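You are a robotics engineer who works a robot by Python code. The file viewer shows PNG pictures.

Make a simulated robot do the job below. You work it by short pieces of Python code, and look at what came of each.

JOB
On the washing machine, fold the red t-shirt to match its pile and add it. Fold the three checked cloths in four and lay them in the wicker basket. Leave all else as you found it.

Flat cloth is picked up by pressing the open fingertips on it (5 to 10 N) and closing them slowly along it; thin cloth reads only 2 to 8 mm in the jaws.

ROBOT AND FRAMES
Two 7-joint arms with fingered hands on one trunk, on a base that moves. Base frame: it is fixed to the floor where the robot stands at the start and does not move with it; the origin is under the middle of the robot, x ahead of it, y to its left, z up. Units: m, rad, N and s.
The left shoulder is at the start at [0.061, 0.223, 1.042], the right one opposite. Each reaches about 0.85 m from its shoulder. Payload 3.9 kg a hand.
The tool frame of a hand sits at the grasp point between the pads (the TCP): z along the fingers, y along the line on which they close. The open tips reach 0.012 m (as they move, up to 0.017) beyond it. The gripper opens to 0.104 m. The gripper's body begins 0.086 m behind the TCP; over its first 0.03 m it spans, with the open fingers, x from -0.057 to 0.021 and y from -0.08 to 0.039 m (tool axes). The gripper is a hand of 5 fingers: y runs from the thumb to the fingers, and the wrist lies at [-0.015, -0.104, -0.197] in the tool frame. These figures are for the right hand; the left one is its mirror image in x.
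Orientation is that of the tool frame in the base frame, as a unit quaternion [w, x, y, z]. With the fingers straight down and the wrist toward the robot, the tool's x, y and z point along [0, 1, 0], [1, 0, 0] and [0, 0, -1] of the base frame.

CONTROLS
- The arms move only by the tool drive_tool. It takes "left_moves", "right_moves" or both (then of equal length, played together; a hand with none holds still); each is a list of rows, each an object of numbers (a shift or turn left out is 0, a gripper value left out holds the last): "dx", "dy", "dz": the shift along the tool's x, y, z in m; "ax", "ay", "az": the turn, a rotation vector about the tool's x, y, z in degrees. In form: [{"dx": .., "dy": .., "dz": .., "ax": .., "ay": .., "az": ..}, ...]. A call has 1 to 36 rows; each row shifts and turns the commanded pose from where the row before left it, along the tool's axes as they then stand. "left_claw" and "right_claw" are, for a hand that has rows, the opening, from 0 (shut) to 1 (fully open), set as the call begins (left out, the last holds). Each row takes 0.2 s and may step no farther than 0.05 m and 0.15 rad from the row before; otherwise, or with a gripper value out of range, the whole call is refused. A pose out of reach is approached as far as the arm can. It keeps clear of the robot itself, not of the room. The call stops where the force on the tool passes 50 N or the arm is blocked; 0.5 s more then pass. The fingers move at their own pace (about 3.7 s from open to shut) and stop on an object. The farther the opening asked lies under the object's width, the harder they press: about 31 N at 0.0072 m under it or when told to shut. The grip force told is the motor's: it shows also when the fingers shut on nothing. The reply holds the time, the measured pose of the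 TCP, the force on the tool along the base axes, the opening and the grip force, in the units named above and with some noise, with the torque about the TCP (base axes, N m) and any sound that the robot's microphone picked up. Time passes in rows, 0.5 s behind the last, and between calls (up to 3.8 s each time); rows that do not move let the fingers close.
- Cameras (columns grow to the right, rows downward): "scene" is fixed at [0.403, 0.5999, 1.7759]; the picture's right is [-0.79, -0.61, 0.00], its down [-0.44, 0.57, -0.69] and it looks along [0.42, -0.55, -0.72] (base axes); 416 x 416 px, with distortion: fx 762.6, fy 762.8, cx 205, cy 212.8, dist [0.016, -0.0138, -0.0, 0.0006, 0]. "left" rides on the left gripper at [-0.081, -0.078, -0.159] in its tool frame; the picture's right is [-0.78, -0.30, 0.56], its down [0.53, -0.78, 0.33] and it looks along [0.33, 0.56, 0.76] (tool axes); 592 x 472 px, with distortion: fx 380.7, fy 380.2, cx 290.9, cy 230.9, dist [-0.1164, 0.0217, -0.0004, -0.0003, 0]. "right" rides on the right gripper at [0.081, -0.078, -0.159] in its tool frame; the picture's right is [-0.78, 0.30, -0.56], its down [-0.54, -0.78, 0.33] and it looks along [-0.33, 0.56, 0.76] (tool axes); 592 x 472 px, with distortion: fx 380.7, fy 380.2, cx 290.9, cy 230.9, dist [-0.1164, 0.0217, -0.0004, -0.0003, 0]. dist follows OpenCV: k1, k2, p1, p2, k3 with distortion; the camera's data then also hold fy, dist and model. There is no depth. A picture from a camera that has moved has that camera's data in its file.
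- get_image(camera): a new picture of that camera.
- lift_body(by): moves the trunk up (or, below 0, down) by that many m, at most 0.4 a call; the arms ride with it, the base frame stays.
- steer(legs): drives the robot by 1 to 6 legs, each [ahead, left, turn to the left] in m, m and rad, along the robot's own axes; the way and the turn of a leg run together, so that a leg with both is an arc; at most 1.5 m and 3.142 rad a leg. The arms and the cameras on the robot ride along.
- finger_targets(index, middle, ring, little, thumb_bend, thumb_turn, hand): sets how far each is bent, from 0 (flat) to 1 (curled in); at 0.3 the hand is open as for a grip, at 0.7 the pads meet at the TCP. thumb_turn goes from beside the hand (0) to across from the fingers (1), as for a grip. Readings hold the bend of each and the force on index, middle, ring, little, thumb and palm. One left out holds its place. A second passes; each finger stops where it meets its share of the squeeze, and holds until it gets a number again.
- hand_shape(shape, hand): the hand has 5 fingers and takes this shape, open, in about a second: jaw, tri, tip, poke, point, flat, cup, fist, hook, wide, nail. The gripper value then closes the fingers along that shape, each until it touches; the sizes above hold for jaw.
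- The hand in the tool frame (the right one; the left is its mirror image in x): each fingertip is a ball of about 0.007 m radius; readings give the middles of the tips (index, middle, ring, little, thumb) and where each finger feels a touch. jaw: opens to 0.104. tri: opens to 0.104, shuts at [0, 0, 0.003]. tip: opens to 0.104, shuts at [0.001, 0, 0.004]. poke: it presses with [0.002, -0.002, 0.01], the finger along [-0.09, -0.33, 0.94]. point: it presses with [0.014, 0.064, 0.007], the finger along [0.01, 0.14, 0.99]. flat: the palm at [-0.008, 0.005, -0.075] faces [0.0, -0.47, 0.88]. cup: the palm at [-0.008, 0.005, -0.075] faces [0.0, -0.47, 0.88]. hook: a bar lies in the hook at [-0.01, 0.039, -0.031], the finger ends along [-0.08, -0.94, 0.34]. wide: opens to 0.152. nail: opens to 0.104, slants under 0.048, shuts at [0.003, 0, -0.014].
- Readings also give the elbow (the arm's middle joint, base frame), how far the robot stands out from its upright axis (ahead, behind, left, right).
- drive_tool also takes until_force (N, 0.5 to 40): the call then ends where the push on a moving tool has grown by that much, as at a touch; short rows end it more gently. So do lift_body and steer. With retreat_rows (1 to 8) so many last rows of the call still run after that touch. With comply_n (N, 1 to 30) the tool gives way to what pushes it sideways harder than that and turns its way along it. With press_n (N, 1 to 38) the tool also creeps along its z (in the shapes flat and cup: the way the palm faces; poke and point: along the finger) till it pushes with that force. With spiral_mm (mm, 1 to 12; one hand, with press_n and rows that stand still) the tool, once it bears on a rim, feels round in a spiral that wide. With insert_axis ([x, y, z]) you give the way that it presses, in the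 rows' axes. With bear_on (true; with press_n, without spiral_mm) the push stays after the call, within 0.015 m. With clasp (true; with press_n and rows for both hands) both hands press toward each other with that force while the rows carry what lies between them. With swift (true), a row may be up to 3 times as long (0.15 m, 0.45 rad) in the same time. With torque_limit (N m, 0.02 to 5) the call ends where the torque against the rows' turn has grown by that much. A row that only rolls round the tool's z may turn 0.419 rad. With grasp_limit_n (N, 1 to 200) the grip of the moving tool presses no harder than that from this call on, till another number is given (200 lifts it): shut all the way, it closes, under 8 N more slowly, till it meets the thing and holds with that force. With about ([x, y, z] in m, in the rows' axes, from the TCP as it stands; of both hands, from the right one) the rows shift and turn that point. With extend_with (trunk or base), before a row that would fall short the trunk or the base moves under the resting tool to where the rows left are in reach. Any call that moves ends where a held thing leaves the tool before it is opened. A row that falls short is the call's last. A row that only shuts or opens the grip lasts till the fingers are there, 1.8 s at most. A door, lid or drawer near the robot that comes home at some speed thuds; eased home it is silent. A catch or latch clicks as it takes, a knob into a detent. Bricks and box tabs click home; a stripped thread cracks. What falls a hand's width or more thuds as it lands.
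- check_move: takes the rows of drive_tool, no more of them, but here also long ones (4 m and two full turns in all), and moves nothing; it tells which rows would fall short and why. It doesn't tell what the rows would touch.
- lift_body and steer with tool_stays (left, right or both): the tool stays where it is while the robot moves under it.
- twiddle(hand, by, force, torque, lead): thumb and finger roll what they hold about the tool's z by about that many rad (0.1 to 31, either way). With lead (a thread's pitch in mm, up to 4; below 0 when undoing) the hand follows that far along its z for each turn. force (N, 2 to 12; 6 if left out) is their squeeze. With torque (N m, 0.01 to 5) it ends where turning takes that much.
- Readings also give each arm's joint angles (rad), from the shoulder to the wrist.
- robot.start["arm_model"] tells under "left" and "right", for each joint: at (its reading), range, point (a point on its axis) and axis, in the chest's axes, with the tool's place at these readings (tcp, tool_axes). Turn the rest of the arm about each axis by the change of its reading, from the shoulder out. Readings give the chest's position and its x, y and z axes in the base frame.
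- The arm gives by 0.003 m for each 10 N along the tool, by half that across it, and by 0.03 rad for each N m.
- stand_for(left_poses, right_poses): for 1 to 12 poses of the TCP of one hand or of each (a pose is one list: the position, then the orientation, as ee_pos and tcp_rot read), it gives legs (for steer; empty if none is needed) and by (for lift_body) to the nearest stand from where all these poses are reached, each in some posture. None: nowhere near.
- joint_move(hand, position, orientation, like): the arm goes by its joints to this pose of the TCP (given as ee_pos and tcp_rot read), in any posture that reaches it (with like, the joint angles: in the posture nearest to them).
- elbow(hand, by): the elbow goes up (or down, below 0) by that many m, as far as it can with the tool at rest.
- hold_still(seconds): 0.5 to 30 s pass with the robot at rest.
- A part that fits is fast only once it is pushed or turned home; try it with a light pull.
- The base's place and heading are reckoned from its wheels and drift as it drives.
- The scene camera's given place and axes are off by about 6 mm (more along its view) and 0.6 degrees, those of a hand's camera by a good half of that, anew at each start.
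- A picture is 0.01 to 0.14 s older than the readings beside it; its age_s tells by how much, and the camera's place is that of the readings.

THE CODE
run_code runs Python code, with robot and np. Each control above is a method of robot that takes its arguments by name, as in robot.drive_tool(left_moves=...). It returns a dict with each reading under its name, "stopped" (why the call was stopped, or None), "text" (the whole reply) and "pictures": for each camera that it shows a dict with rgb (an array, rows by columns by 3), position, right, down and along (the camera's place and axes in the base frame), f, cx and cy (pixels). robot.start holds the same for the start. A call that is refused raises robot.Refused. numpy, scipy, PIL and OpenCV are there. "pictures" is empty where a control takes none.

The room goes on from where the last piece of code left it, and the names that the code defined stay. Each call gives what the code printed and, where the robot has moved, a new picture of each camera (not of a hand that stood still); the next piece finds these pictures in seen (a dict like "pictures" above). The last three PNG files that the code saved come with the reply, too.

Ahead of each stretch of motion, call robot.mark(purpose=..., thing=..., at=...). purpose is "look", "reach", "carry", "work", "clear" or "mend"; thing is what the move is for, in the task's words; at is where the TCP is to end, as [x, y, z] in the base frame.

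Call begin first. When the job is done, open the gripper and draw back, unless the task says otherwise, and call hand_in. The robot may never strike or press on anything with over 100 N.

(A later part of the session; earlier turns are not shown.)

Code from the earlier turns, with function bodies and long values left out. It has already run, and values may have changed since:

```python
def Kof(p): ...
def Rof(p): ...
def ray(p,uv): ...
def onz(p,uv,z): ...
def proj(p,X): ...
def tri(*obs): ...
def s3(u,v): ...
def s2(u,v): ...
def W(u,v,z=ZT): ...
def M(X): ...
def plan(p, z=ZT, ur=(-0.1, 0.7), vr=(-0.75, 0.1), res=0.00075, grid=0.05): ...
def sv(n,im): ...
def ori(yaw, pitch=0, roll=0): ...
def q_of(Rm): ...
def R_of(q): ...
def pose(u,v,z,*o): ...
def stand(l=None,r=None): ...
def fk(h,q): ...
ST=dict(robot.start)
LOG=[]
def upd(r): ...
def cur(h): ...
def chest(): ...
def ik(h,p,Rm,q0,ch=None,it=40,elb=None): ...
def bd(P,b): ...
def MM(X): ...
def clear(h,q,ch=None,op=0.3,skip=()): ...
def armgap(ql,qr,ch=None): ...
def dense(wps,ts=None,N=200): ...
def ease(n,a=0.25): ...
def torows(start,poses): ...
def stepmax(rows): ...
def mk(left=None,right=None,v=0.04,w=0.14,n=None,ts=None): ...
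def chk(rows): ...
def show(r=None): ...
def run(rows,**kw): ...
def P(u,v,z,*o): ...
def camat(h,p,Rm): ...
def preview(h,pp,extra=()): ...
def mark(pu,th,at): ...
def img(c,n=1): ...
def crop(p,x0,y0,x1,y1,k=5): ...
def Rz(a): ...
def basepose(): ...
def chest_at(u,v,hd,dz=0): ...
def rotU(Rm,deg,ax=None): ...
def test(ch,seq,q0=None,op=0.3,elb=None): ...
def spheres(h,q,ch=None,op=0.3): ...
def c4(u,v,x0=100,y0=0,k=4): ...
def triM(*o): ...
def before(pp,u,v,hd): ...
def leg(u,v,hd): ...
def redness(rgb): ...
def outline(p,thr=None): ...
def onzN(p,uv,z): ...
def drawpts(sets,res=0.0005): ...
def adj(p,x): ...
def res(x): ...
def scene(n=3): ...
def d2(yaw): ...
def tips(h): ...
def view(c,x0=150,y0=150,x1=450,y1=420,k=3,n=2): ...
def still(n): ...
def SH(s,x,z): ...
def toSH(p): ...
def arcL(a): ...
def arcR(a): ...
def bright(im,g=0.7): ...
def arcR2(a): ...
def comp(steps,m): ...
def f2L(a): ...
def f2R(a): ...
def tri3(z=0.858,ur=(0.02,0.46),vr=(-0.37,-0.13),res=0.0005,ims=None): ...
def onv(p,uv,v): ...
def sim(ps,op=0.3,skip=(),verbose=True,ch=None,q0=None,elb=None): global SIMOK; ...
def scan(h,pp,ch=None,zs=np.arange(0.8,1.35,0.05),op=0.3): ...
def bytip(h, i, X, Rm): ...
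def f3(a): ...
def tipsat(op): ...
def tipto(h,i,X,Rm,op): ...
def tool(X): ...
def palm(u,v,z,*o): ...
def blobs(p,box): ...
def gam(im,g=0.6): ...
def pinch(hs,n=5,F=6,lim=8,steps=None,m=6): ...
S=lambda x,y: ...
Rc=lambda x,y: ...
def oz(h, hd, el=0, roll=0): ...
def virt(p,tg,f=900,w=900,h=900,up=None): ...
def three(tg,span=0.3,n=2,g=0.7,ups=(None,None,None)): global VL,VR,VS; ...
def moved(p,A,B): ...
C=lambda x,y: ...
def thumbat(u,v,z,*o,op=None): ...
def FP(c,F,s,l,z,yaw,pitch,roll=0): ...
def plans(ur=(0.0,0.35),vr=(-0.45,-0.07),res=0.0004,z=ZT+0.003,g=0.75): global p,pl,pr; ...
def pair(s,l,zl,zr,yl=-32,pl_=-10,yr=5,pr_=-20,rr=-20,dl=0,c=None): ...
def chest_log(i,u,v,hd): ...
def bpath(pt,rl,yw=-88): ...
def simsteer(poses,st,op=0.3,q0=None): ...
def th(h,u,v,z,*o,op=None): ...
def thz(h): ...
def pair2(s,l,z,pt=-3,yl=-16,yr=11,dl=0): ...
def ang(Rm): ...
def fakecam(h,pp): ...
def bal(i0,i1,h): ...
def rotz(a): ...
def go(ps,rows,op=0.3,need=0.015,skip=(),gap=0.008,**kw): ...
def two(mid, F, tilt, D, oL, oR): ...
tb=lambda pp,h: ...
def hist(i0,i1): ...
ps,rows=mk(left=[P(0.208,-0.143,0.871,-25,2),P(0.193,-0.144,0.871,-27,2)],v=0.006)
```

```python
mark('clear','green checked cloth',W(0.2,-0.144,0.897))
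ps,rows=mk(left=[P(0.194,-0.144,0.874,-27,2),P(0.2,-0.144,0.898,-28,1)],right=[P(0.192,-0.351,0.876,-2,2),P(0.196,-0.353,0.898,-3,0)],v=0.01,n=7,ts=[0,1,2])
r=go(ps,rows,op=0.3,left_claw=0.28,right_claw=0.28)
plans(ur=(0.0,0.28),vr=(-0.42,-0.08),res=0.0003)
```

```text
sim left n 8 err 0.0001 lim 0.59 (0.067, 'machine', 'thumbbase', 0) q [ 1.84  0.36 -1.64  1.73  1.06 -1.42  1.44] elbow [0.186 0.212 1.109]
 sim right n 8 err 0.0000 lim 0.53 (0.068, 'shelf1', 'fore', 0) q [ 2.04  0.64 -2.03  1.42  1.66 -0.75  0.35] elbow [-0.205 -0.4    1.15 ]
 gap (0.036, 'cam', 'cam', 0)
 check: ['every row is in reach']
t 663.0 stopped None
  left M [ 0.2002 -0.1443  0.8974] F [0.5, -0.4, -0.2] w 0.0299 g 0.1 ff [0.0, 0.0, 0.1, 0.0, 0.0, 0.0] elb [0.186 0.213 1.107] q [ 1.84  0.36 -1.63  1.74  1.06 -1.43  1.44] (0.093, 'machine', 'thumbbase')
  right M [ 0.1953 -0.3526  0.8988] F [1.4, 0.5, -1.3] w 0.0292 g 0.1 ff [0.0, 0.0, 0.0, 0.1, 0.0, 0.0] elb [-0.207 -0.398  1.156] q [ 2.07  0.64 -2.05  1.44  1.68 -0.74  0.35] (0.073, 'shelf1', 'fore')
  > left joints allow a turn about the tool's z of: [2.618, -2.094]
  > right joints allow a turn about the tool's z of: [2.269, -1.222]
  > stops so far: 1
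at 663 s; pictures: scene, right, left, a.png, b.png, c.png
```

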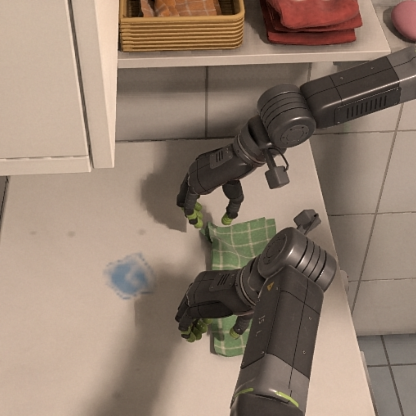

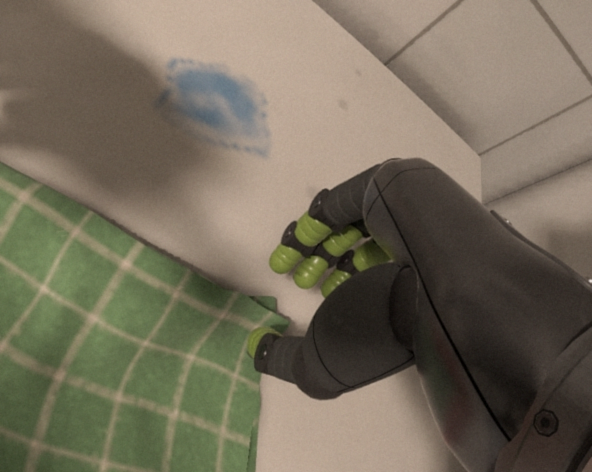

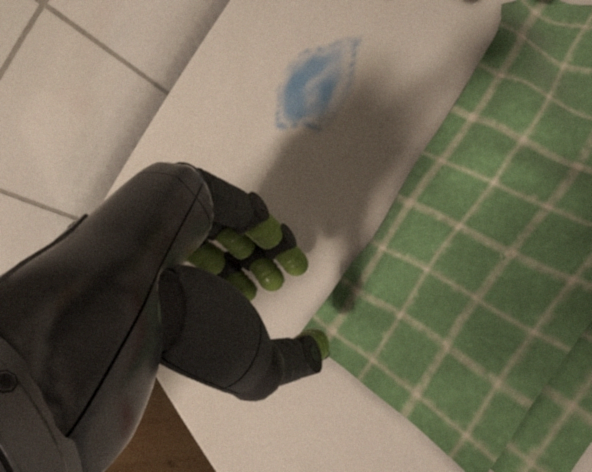

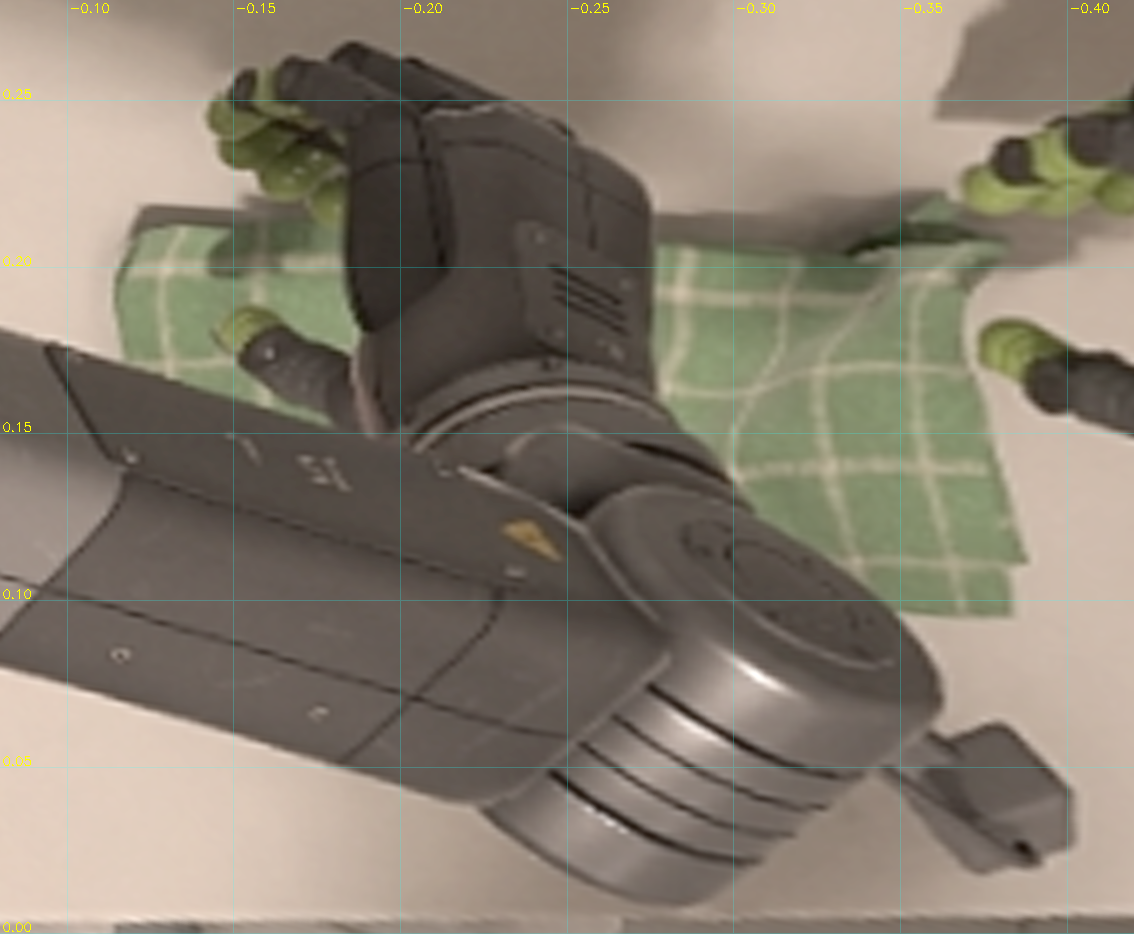

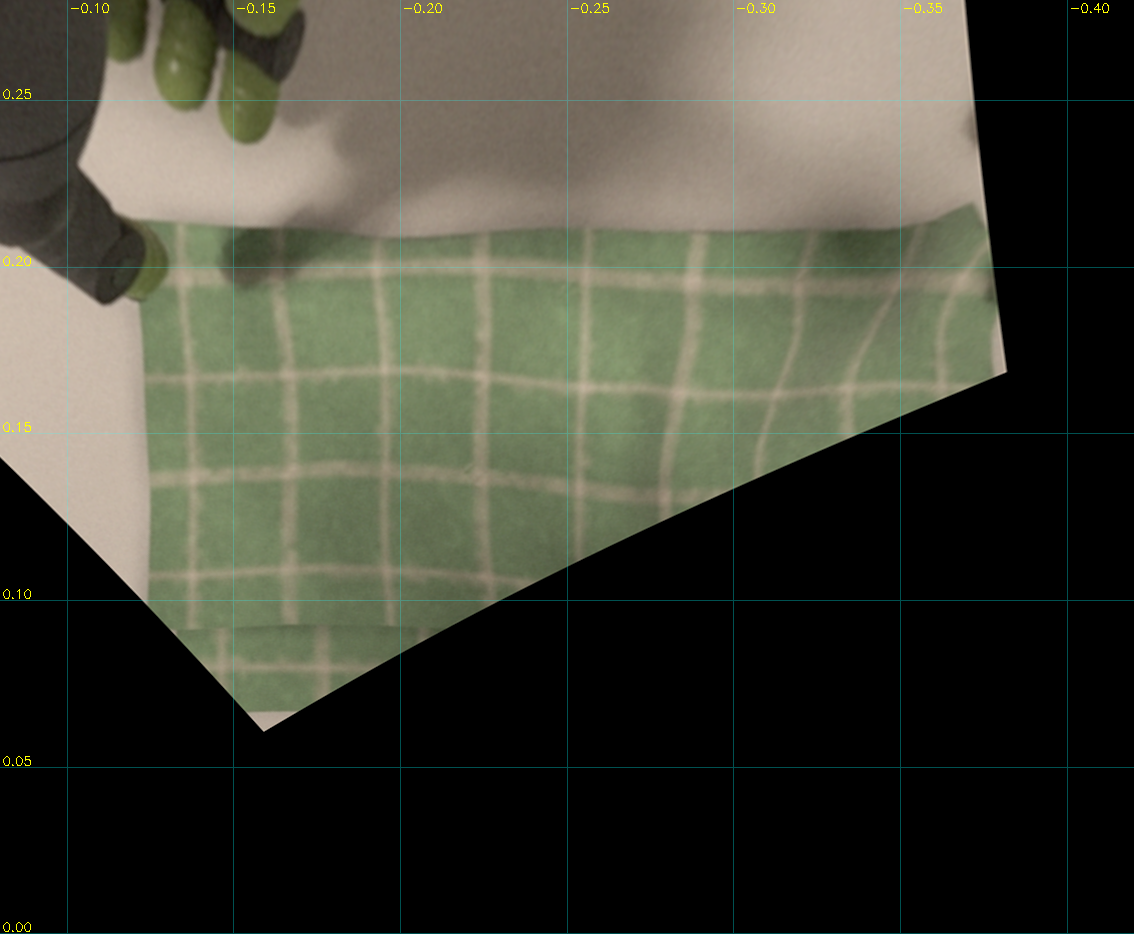

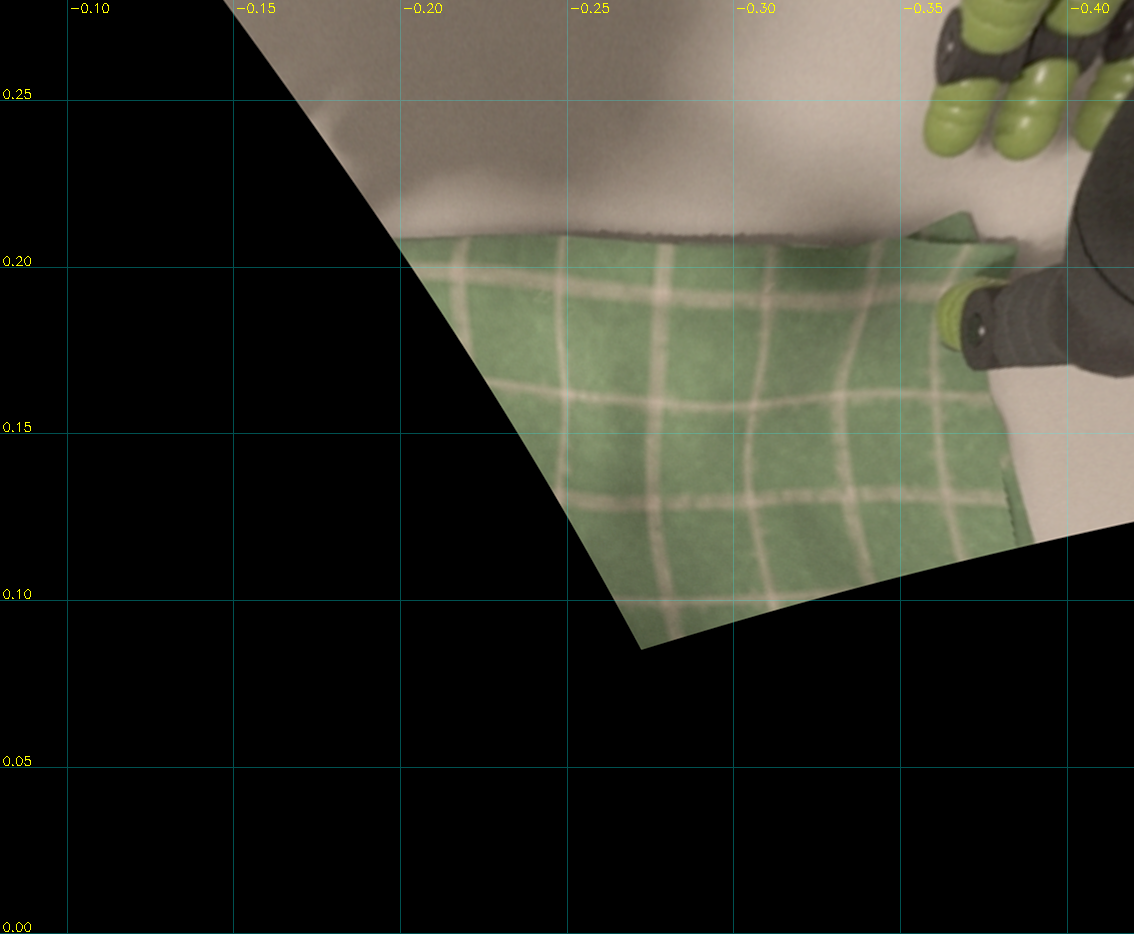

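```python
def campix(h,pose,X):
    p0,Rm=pose
    sx=1 if h=='right' else -1
    c=p0+Rm@np.array([0.081*sx,-0.078,-0.159])
    rt=Rm@np.array([-0.78,0.30*sx,-0.56*sx]);dn=Rm@np.array([-0.54*sx,-0.78,0.33]);al=Rm@np.array([-0.33*sx,0.56,0.76])
    d=X-c;x=d@rt/(d@al);y=d@dn/(d@al);r2=x*x+y*y;k=1-0.1164*r2+0.0217*r2*r2
    return np.round([290.9+380.7*x*k,230.9+380.2*y*k]),np.round(M(c),3)
for pose in [(-0.005,-0.39,0.925,-10,-33),(-0.005,-0.39,0.925,0,-33),(-0.005,-0.375,0.915,5,-27)]:
    print(pose,[campix('right',P(*pose),W(*X))[0] for X in[(0.146,-0.255,0.86),(0.085,-0.255,0.87),(0.085,-0.20,0.85),(0.146,-0.255,1.0),(0.146,-0.255,0.9)]],campix('right',P(*pose),W(0.1,0,0))[1])
ps,rows=mk(left=[P(0.185,-0.165,0.925,-48,-2),P(0.155,-0.225,0.915,-78,-2),P(0.146,-0.255,0.885,-88,0)],
           right=[P(0.15,-0.375,0.925,-5,-12),P(0.06,-0.39,0.93,-8,-26),P(-0.005,-0.39,0.925,-10,-33)],v=0.03)
sim(ps,0.62);chk(rows);print(len(rows['left']))
```

```text
(-0.005, -0.39, 0.925, -10, -33) [array([ 58., 145.]), array([ 33., 170.]), array([-70., 149.]), array([155., -26.]), array([ 81., 101.])] [-0.141 -0.284  1.016]
(-0.005, -0.39, 0.925, 0, -33) [array([100., 154.]), array([ 71., 169.]), array([-14., 145.]), array([194.,   2.]), array([123., 114.])] [-0.157 -0.309  1.016]
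(-0.005, -0.375, 0.915, 5, -27) [array([151., 143.]), array([123., 159.]), array([ 46., 132.]), array([249.,  -3.]), array([175., 106.])] [-0.153 -0.307  1.021]
 sim left n 11 err 0.0001 lim 0.57 (0.079, 'machine', 'thumbbase', 10) q [ 1.72  0.17 -1.54  1.36  1.47 -0.96  0.18] elbow [0.171 0.153 1.073]
 sim right n 11 err 0.0002 lim 0.22 (0.045, 'shelf2', 'elbow', 5) q [ 2.13  1.62 -2.11  2.29  0.59 -0.44  0.95] elbow [-0.5   -0.405  1.059]
 gap (0.041, 'cam', 'cam', 0)
 check: ['every row is in reach']
11
at 663 s; pictures: scene
```

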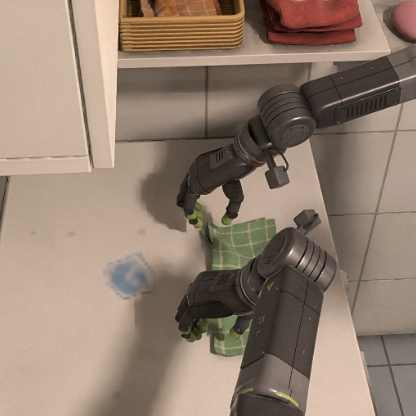

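```python
mark('reach','green checked cloth: second fold',W(0.146,-0.255,0.863))
r=go(ps,rows,op=0.62,left_claw=0.62)
plans(ur=(0.0,0.28),vr=(-0.42,-0.08),res=0.0003)
print(np.round(tips('left'),4))
```

```text
sim left n 11 err 0.0001 lim 0.57 (0.079, 'machine', 'thumbbase', 10) q [ 1.72  0.17 -1.54  1.36  1.47 -0.96  0.18] elbow [0.171 0.153 1.073]
 sim right n 11 err 0.0002 lim 0.22 (0.045, 'shelf2', 'elbow', 5) q [ 2.13  1.62 -2.11  2.29  0.59 -0.44  0.95] elbow [-0.5   -0.405  1.059]
 gap (0.041, 'cam', 'cam', 0)
 check: ['every row is in reach']
t 665.7 stopped None
  left M [ 0.1456 -0.2557  0.8851] F [0.5, -0.1, 0.4] w 0.0639 g 0.1 ff [0.0, 0.0, 0.0, 0.1, 0.0, 0.0] elb [0.17  0.155 1.074] q [ 1.72  0.18 -1.54  1.36  1.46 -0.96  0.18] (0.081, 'machine', 'thumbbase')
  right M [-0.005  -0.3894  0.9243] F [1.2, 1.0, -1.1] w 0.0292 g 0.1 ff [0.0, 0.0, 0.0, 0.0, 0.1, 0.0] elb [-0.499 -0.405  1.063] q [ 2.1   1.62 -2.1   2.3   0.55 -0.44  0.99] (0.077, 'shelf2', 'elbow')
  > left joints allow a turn about the tool's z of: [1.047, -2.094]
  > right joints allow a turn about the tool's z of: [2.094, 0.0]
  > stops so far: 1
[[ 0.1415 -0.2948  0.8807]
 [ 0.1583 -0.2945  0.8805]
 [ 0.1744 -0.2943  0.8847]
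 [ 0.1902 -0.2961  0.8972]
 [ 0.1437 -0.2158  0.8817]]
at 666 s; pictures: scene, right, left, a.png, b.png, c.png
```

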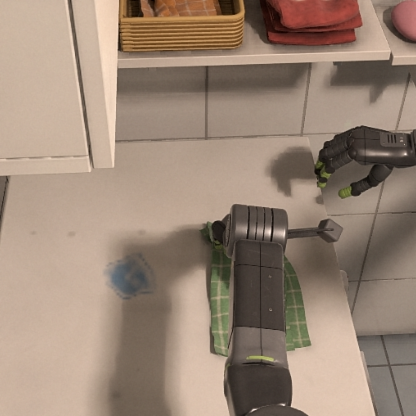

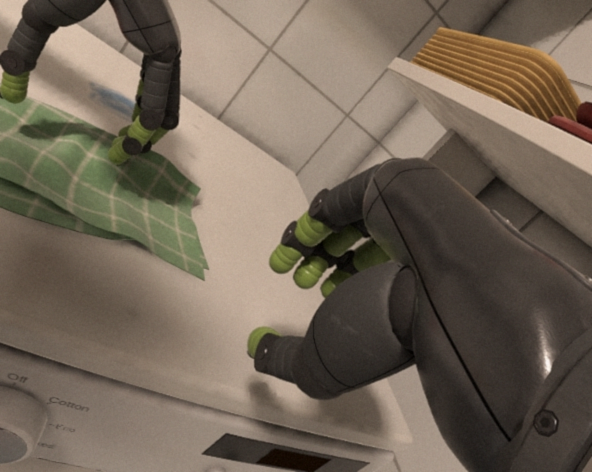

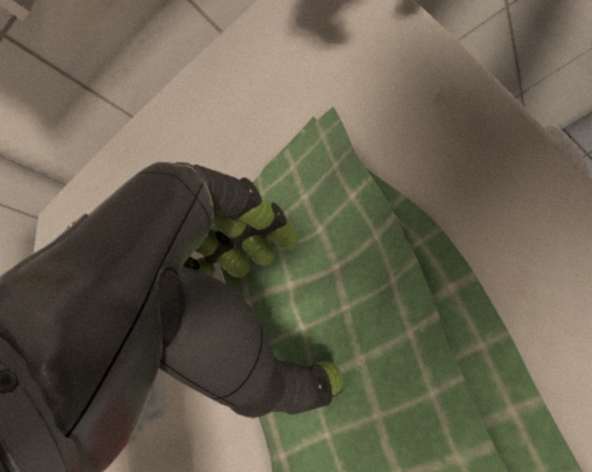

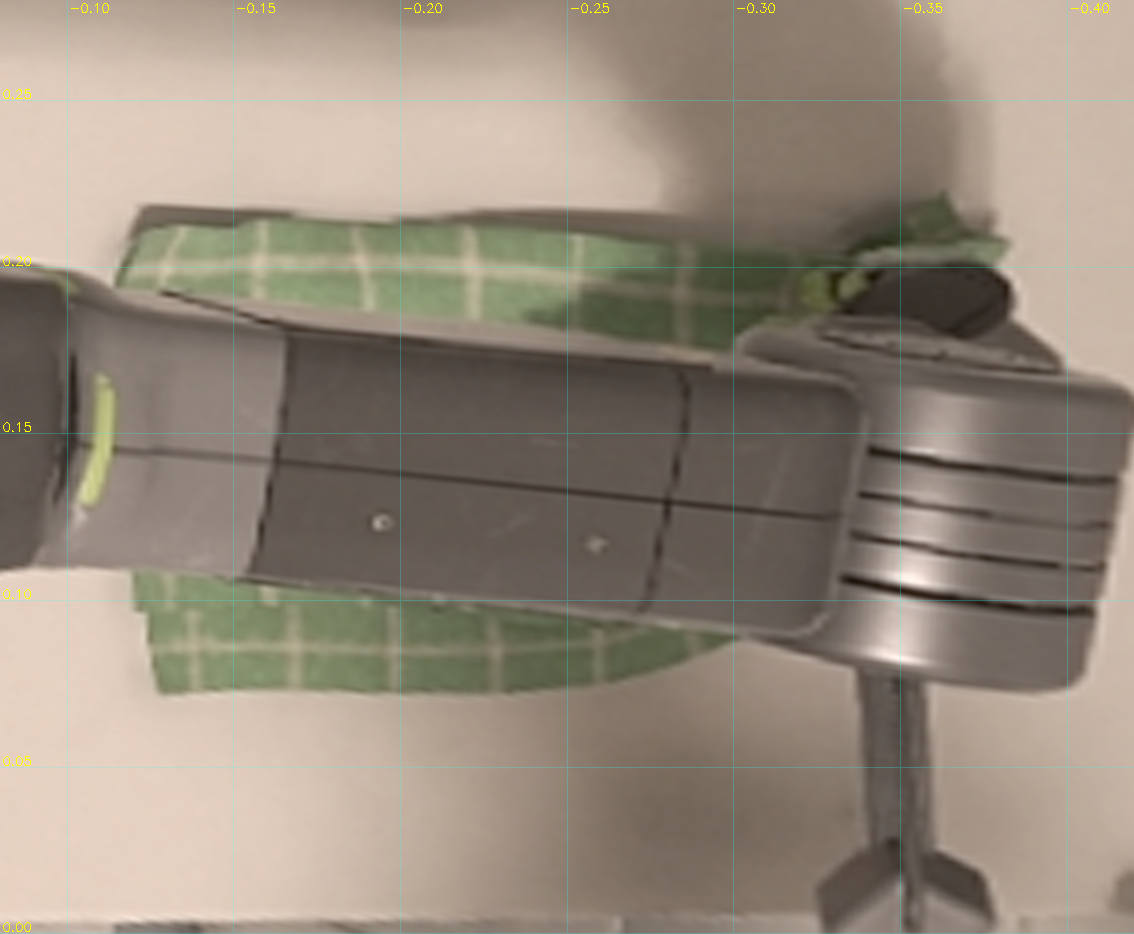

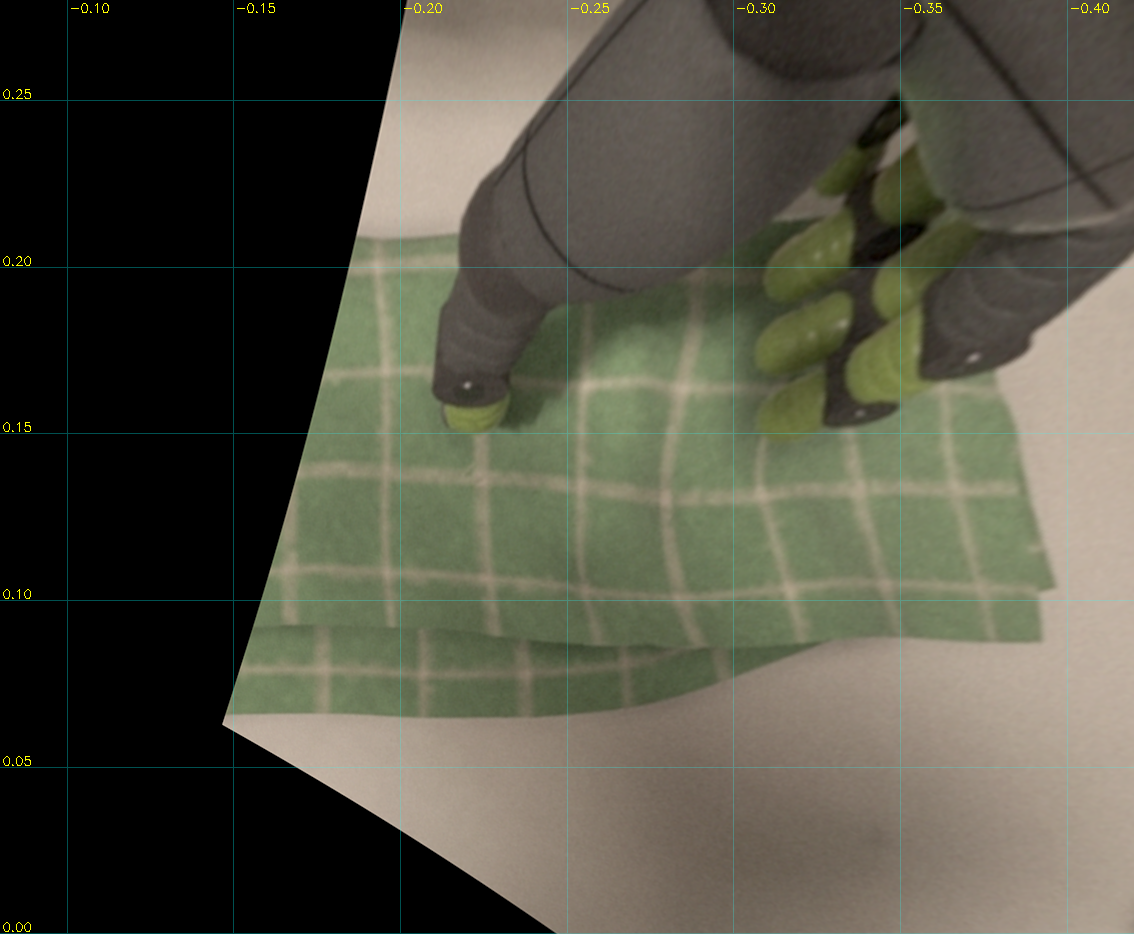

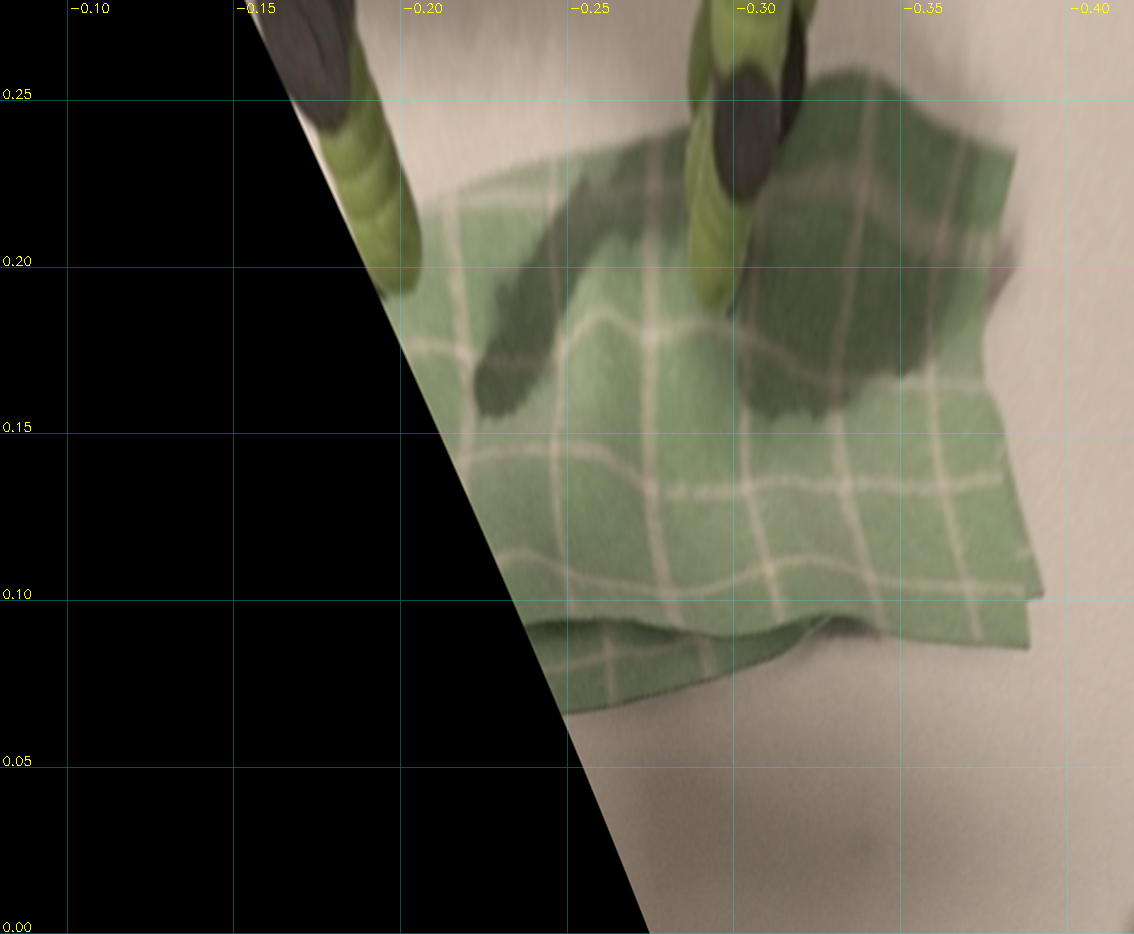

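```python
ps,rows=mk(left=[P(0.146,-0.2545,0.871,-86,0)],v=0.008,n=2)
r=go(ps,rows,op=0.62)
if r:
    i0=len(LOG)-1
    r=run({'left':still(5)},press_n=8,grasp_limit_n=14);show(r);bal(i0,len(LOG)-1,'left')
    if ST['left_wrist_force'][2]>4:
        mark('work','green checked cloth: second fold',W(0.146,-0.2545,1.0))
        r=run({'left':still(6)},press_n=8,left_claw=0.25);show(r)
        three(W(0.13,-0.255,0.865),span=0.24)
```

```text
sim left n 2 err 0.0001 lim 0.58 (0.065, 'machine', 'thumbbase', 1) q [ 1.7   0.18 -1.56  1.36  1.42 -0.94  0.23] elbow [0.169 0.153 1.068]
 gap (0.145, 'fing', 'tip', 0)
 check: ['every row is in reach']
t 666.7 stopped None
  left M [ 0.1462 -0.2535  0.8711] F [0.6, -0.4, 0.0] w 0.0639 g 0.0 ff [0.0, 0.0, 0.0, 0.0, 0.0, 0.1] elb [0.171 0.157 1.068] q [ 1.7   0.18 -1.56  1.37  1.42 -0.95  0.23] (0.066, 'machine', 'thumbbase')
  right M [-0.0049 -0.3896  0.9241] F [1.1, 1.1, -1.1] w 0.0292 g 0.0 ff [0.1, 0.0, 0.0, 0.0, 0.0, 0.0] elb [-0.499 -0.405  1.063] q [ 2.1   1.62 -2.1   2.3   0.55 -0.44  0.99] (0.077, 'shelf2', 'elbow')
  > left joints allow a turn about the tool's z of: [1.222, -1.92]
  > stops so far: 1
t 667.9 stopped None
  left M [ 0.1459 -0.2545  0.862 ] F [1.0, 0.4, 7.9] w 0.0639 g 0.1 ff [0.0, 0.0, 0.0, 0.0, 0.0, 0.1] elb [0.171 0.157 1.061] q [ 1.68  0.18 -1.56  1.37  1.4  -0.93  0.23] (0.058, 'machine', 'thumbbase')
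  right M [-0.0052 -0.3892  0.9246] F [1.2, 1.1, -1.1] w 0.0292 g 0.1 ff [0.1, 0.0, 0.0, 0.1, 0.1, 0.1] elb [-0.499 -0.405  1.063] q [ 2.1   1.62 -2.1   2.3   0.55 -0.44  0.99] (0.078, 'shelf2', 'elbow')
  > left joints allow a turn about the tool's z of: [1.222, -1.92]
  > stops so far: 1
196 left dF [ 0.8 -0.2 -7.9] dT [-0.042  0.029 -0.02 ] cop y 0.0057 x 0.0025 pitch -0.3 roll -0.1 ff [0.0, 0.0, 0.0, 0.0, 0.0, 0.1] tips y [ 0.0389  0.0392 -0.04  ] z [0.8577 0.8575 0.8617 0.8742 0.8585]
t 670.4 stopped None
  left M [ 0.1461 -0.2553  0.8609] F [0.9, -1.3, 8.9] w 0.0194 g 1.2 ff [0.1, 0.1, 0.0, 0.0, 0.0, 0.0] elb [0.17  0.156 1.06 ] q [ 1.68  0.18 -1.56  1.37  1.4  -0.92  0.23] (0.057, 'machine', 'thumbbase')
  right M [-0.0052 -0.3894  0.9243] F [1.2, 1.0, -1.2] w 0.0292 g 0.0 ff [0.0, 0.0, 0.0, 0.1, 0.2, 0.0] elb [-0.499 -0.405  1.063] q [ 2.1   1.62 -2.1   2.3   0.55 -0.44  0.99] (0.077, 'shelf2', 'elbow')
  > left joints allow a turn about the tool's z of: [1.222, -1.92]
  > stops so far: 1
at 670 s; pictures: scene, left, a.png, b.png, c.png
```

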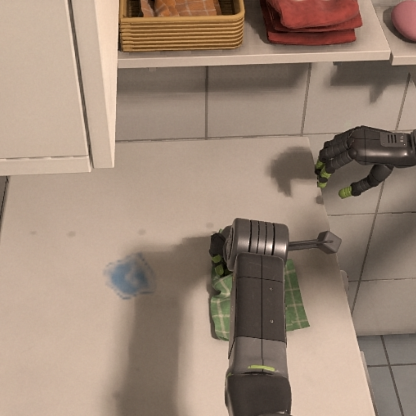

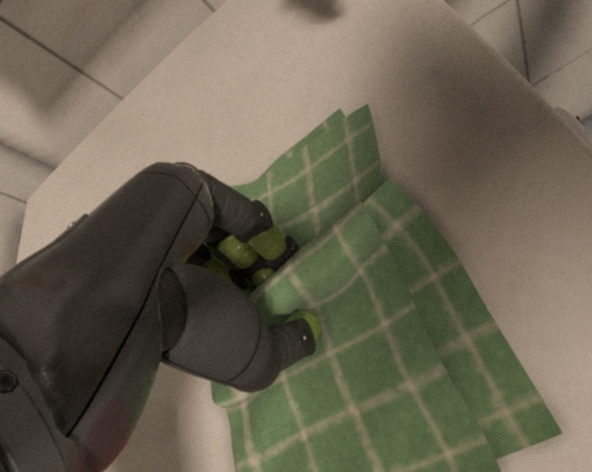

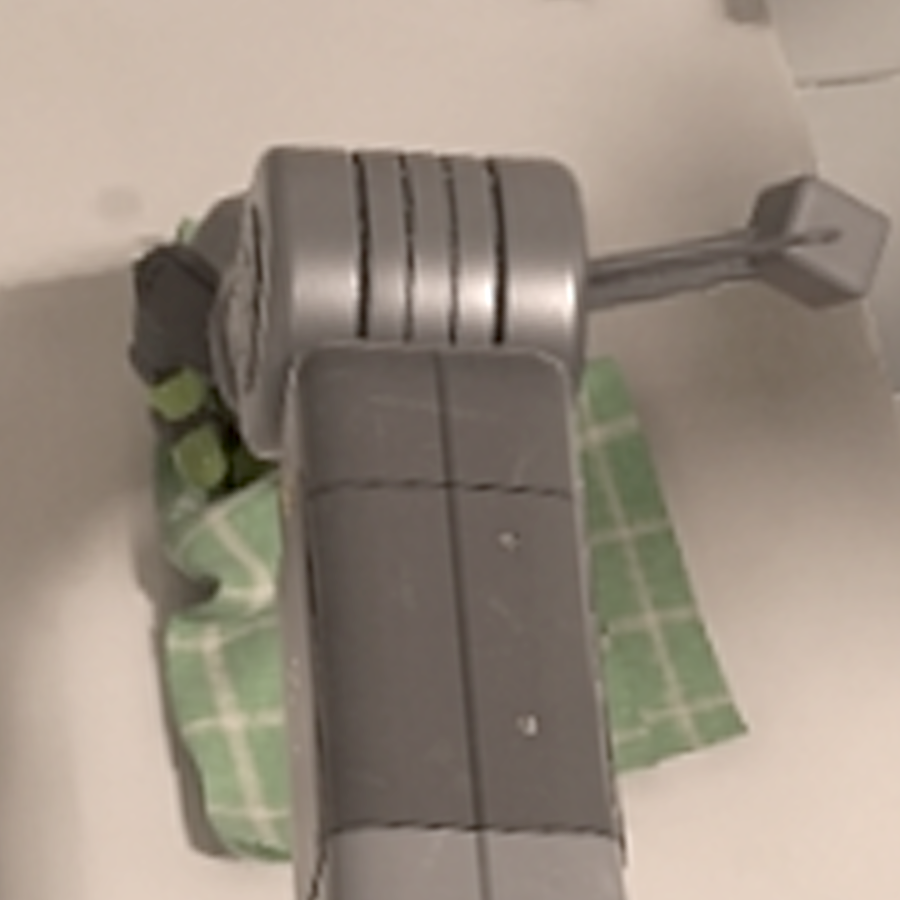

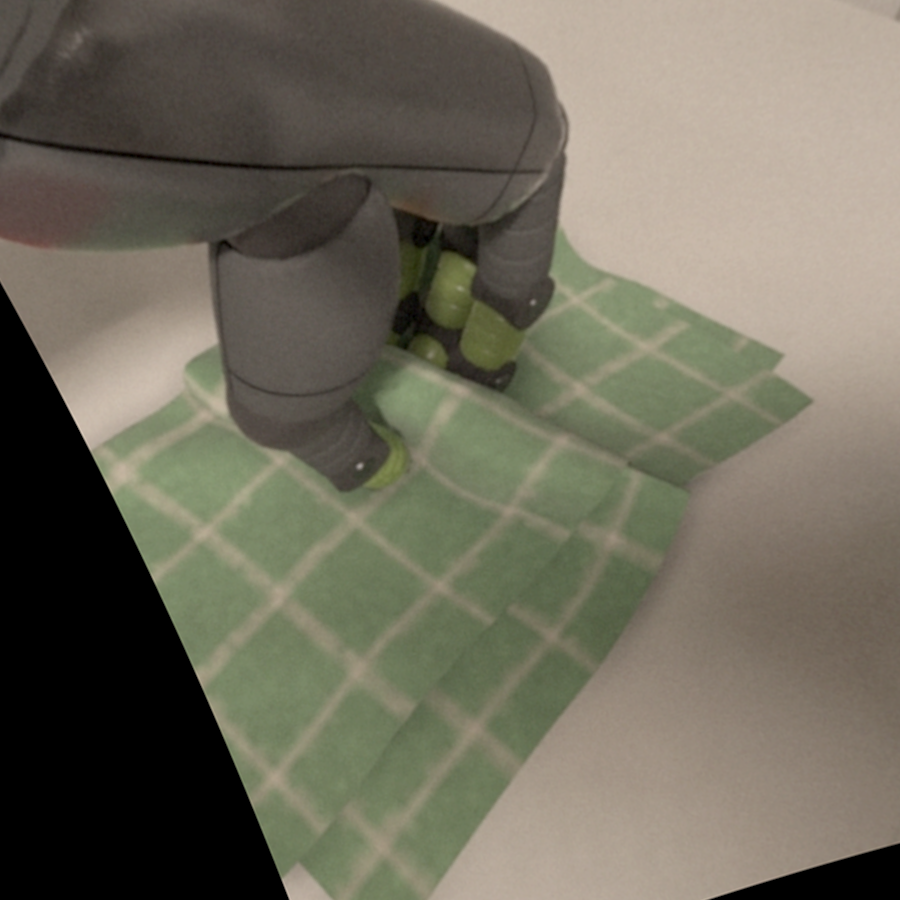

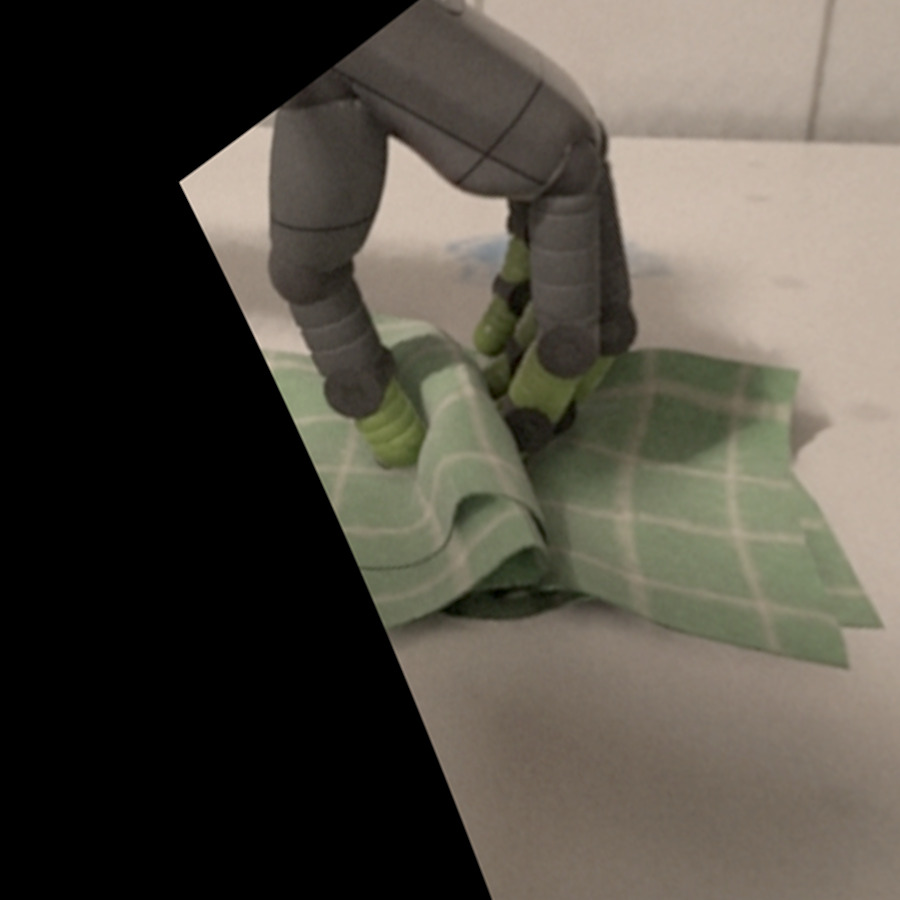

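```python
r=run({'left':still(5)},press_n=8,left_claw=0);show(r)
ft=np.array(ST['left_fingertips']);print(ft[[0,1,4],1],'gap',ft[0,1]-ft[4,1])
if ft[0,1]-ft[4,1]>0.0105:
    ps,rows=mk(left=[P(0.146,-0.2545,0.9,-86,0)],v=0.012)
    r=go(ps,rows,op=0.05)
    ft=np.array(ST['left_fingertips']);print(ft[[0,1,4],1],'gap',ft[0,1]-ft[4,1])
three(W(0.13,-0.255,0.875),span=0.24)
```

```text
t 672.1 stopped None
  left M [ 0.1456 -0.2554  0.8618] F [0.4, -0.5, 8.9] w 0.0065 g 14.2 ff [0.1, 0.0, 0.1, 0.0, 0.0, 0.0] elb [0.17  0.156 1.06 ] q [ 1.68  0.18 -1.56  1.37  1.4  -0.93  0.23] (0.057, 'machine', 'thumbbase')
  right M [-0.0052 -0.3894  0.9244] F [1.3, 1.2, -1.2] w 0.0292 g 0.0 ff [0.0, 0.1, 0.0, 0.1, 0.0, 0.0] elb [-0.499 -0.405  1.063] q [ 2.1   1.62 -2.1   2.29  0.55 -0.44  0.99] (0.077, 'shelf2', 'elbow')
  > left joints allow a turn about the tool's z of: [1.222, -1.92]
  > stops so far: 1
[ 0.0069  0.0089 -0.0062] gap 0.0131
 sim left n 4 err 0.0002 lim 0.57 (0.063, 'machine', 'thumbbase', 0) q [ 1.74  0.17 -1.53  1.36  1.45 -0.99  0.22] elbow [0.168 0.153 1.081]
 gap (0.144, 'fing', 'tip', 2)
 check: ['every row is in reach']
t 673.4 stopped None
  left M [ 0.1457 -0.2536  0.8938] F [0.5, -0.1, 0.2] w 0.0054 g 14.3 ff [0.1, 0.1, 0.1, 0.1, 0.0, 0.0] elb [0.171 0.155 1.077] q [ 1.72  0.18 -1.52  1.37  1.44 -0.99  0.24] (0.089, 'machine', 'thumbbase')
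  right M [-0.0049 -0.3897  0.9243] F [1.3, 1.0, -0.9] w 0.0292 g 0.2 ff [0.1, 0.0, 0.1, 0.0, 0.0, 0.0] elb [-0.499 -0.405  1.063] q [ 2.11  1.62 -2.1   2.3   0.55 -0.44  0.99] (0.077, 'shelf2', 'elbow')
  > left joints allow a turn about the tool's z of: [1.047, -1.92]
  > stops so far: 1
[ 0.0074  0.0093 -0.0062] gap 0.013600000000000001
at 673 s; pictures: scene, left, a.png, b.png, c.png
```

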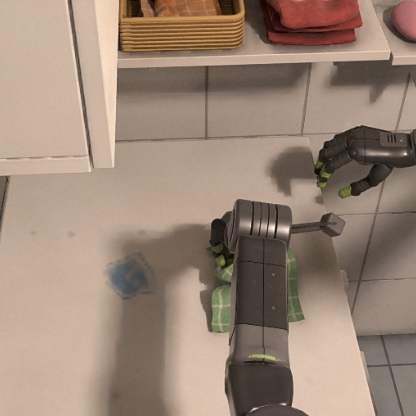

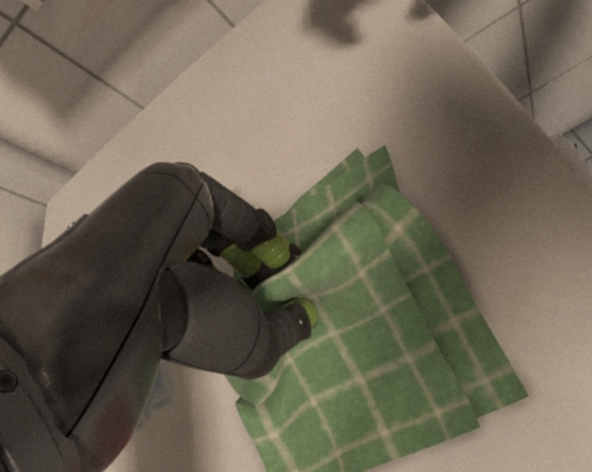

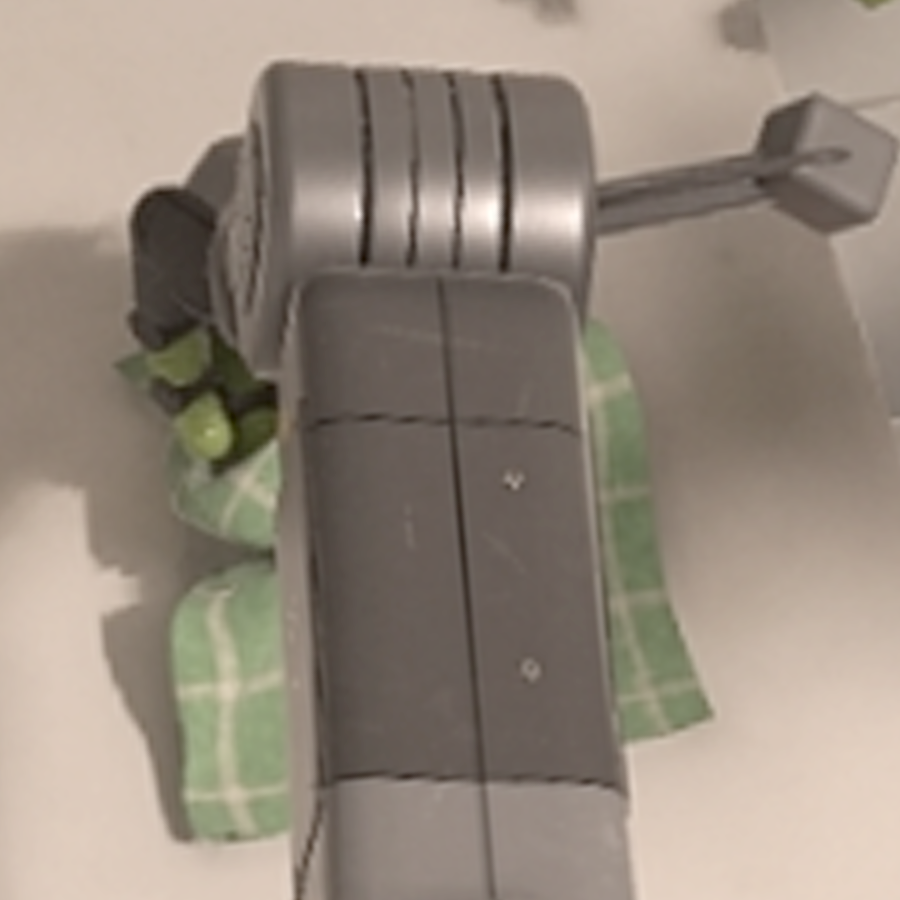

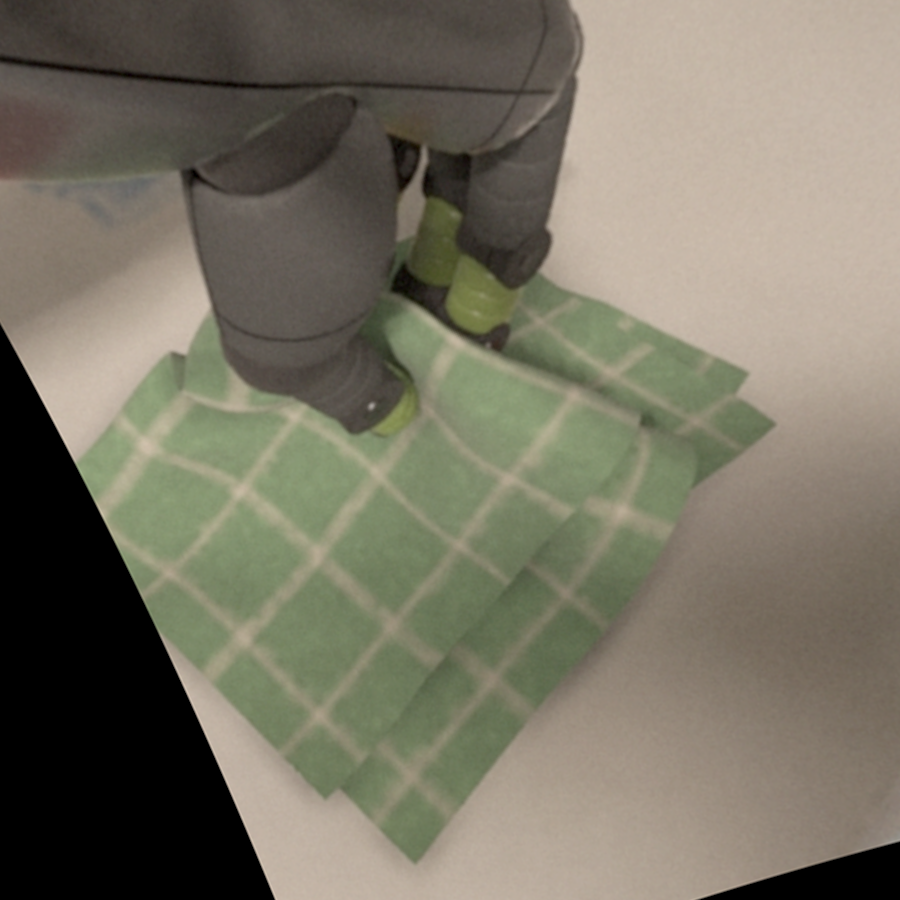

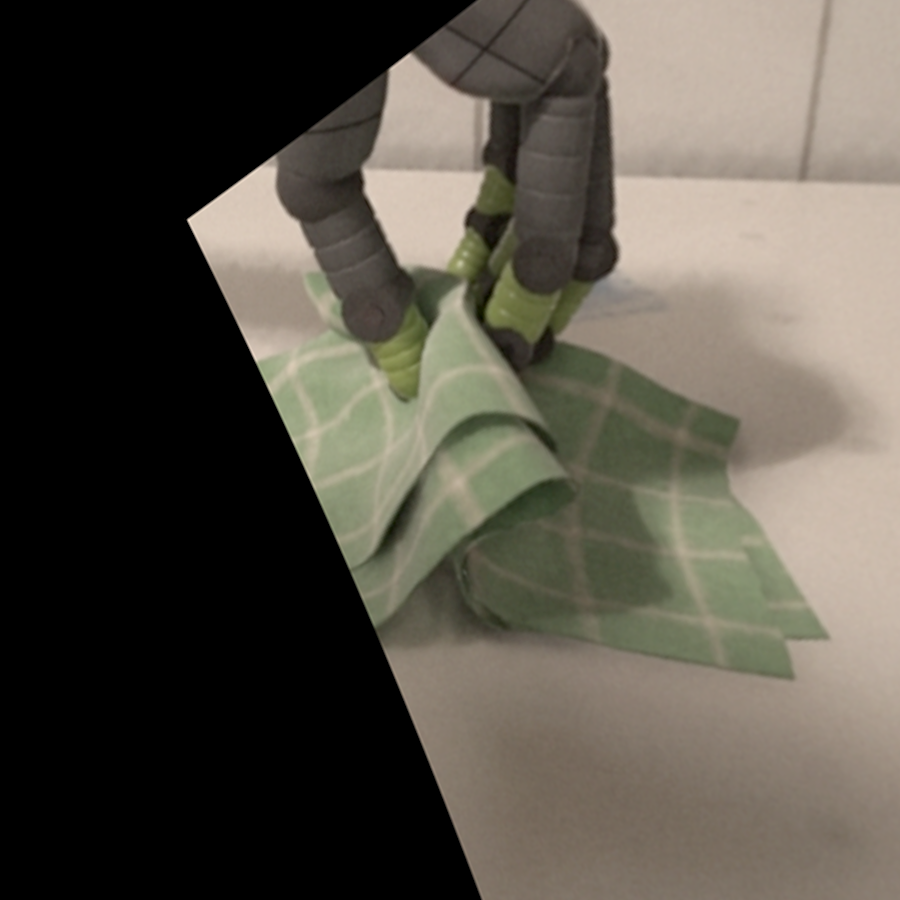

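```python
ps,rows=mk(left=[P(0.146,-0.257,0.95,-88,-1,1),P(0.146,-0.262,1.0,-90,-3,2)],v=0.02)
r=go(ps,rows,op=0.05)
ft=np.array(ST['left_fingertips']);print(ft[[0,1,4],1],'gap',ft[0,1]-ft[4,1])
three(W(0.14,-0.26,0.94),span=0.26)
```

```text
sim left n 7 err 0.0001 lim 0.55 (0.095, 'machine', 'thumbbase', 0) q [ 1.86  0.15 -1.41  1.3   1.57 -1.1   0.1 ] elbow [0.162 0.148 1.125]
 gap (0.143, 'fing', 'tip', 0)
 check: ['every row is in reach']
t 675.3 stopped None
  left M [ 0.1465 -0.2627  1.0002] F [0.5, -0.2, 0.0] w 0.0054 g 14.9 ff [0.0, 0.0, 0.1, 0.0, 0.1, 0.0] elb [0.162 0.148 1.125] q [ 1.86  0.14 -1.4   1.29  1.56 -1.11  0.1 ] (0.14, 'cupboard', 'fore')
  right M [-0.0048 -0.3898  0.9241] F [1.4, 0.6, -1.1] w 0.0292 g 0.1 ff [0.0, 0.0, 0.0, 0.0, 0.1, 0.1] elb [-0.499 -0.405  1.065] q [ 2.1   1.62 -2.1   2.29  0.54 -0.44  1.  ] (0.077, 'shelf2', 'elbow')
  > left joints allow a turn about the tool's z of: [1.047, -1.92]
  > stops so far: 1
[ 0.0074  0.0093 -0.0062] gap 0.013600000000000001
at 676 s; pictures: scene, left, a.png, b.png, c.png
```

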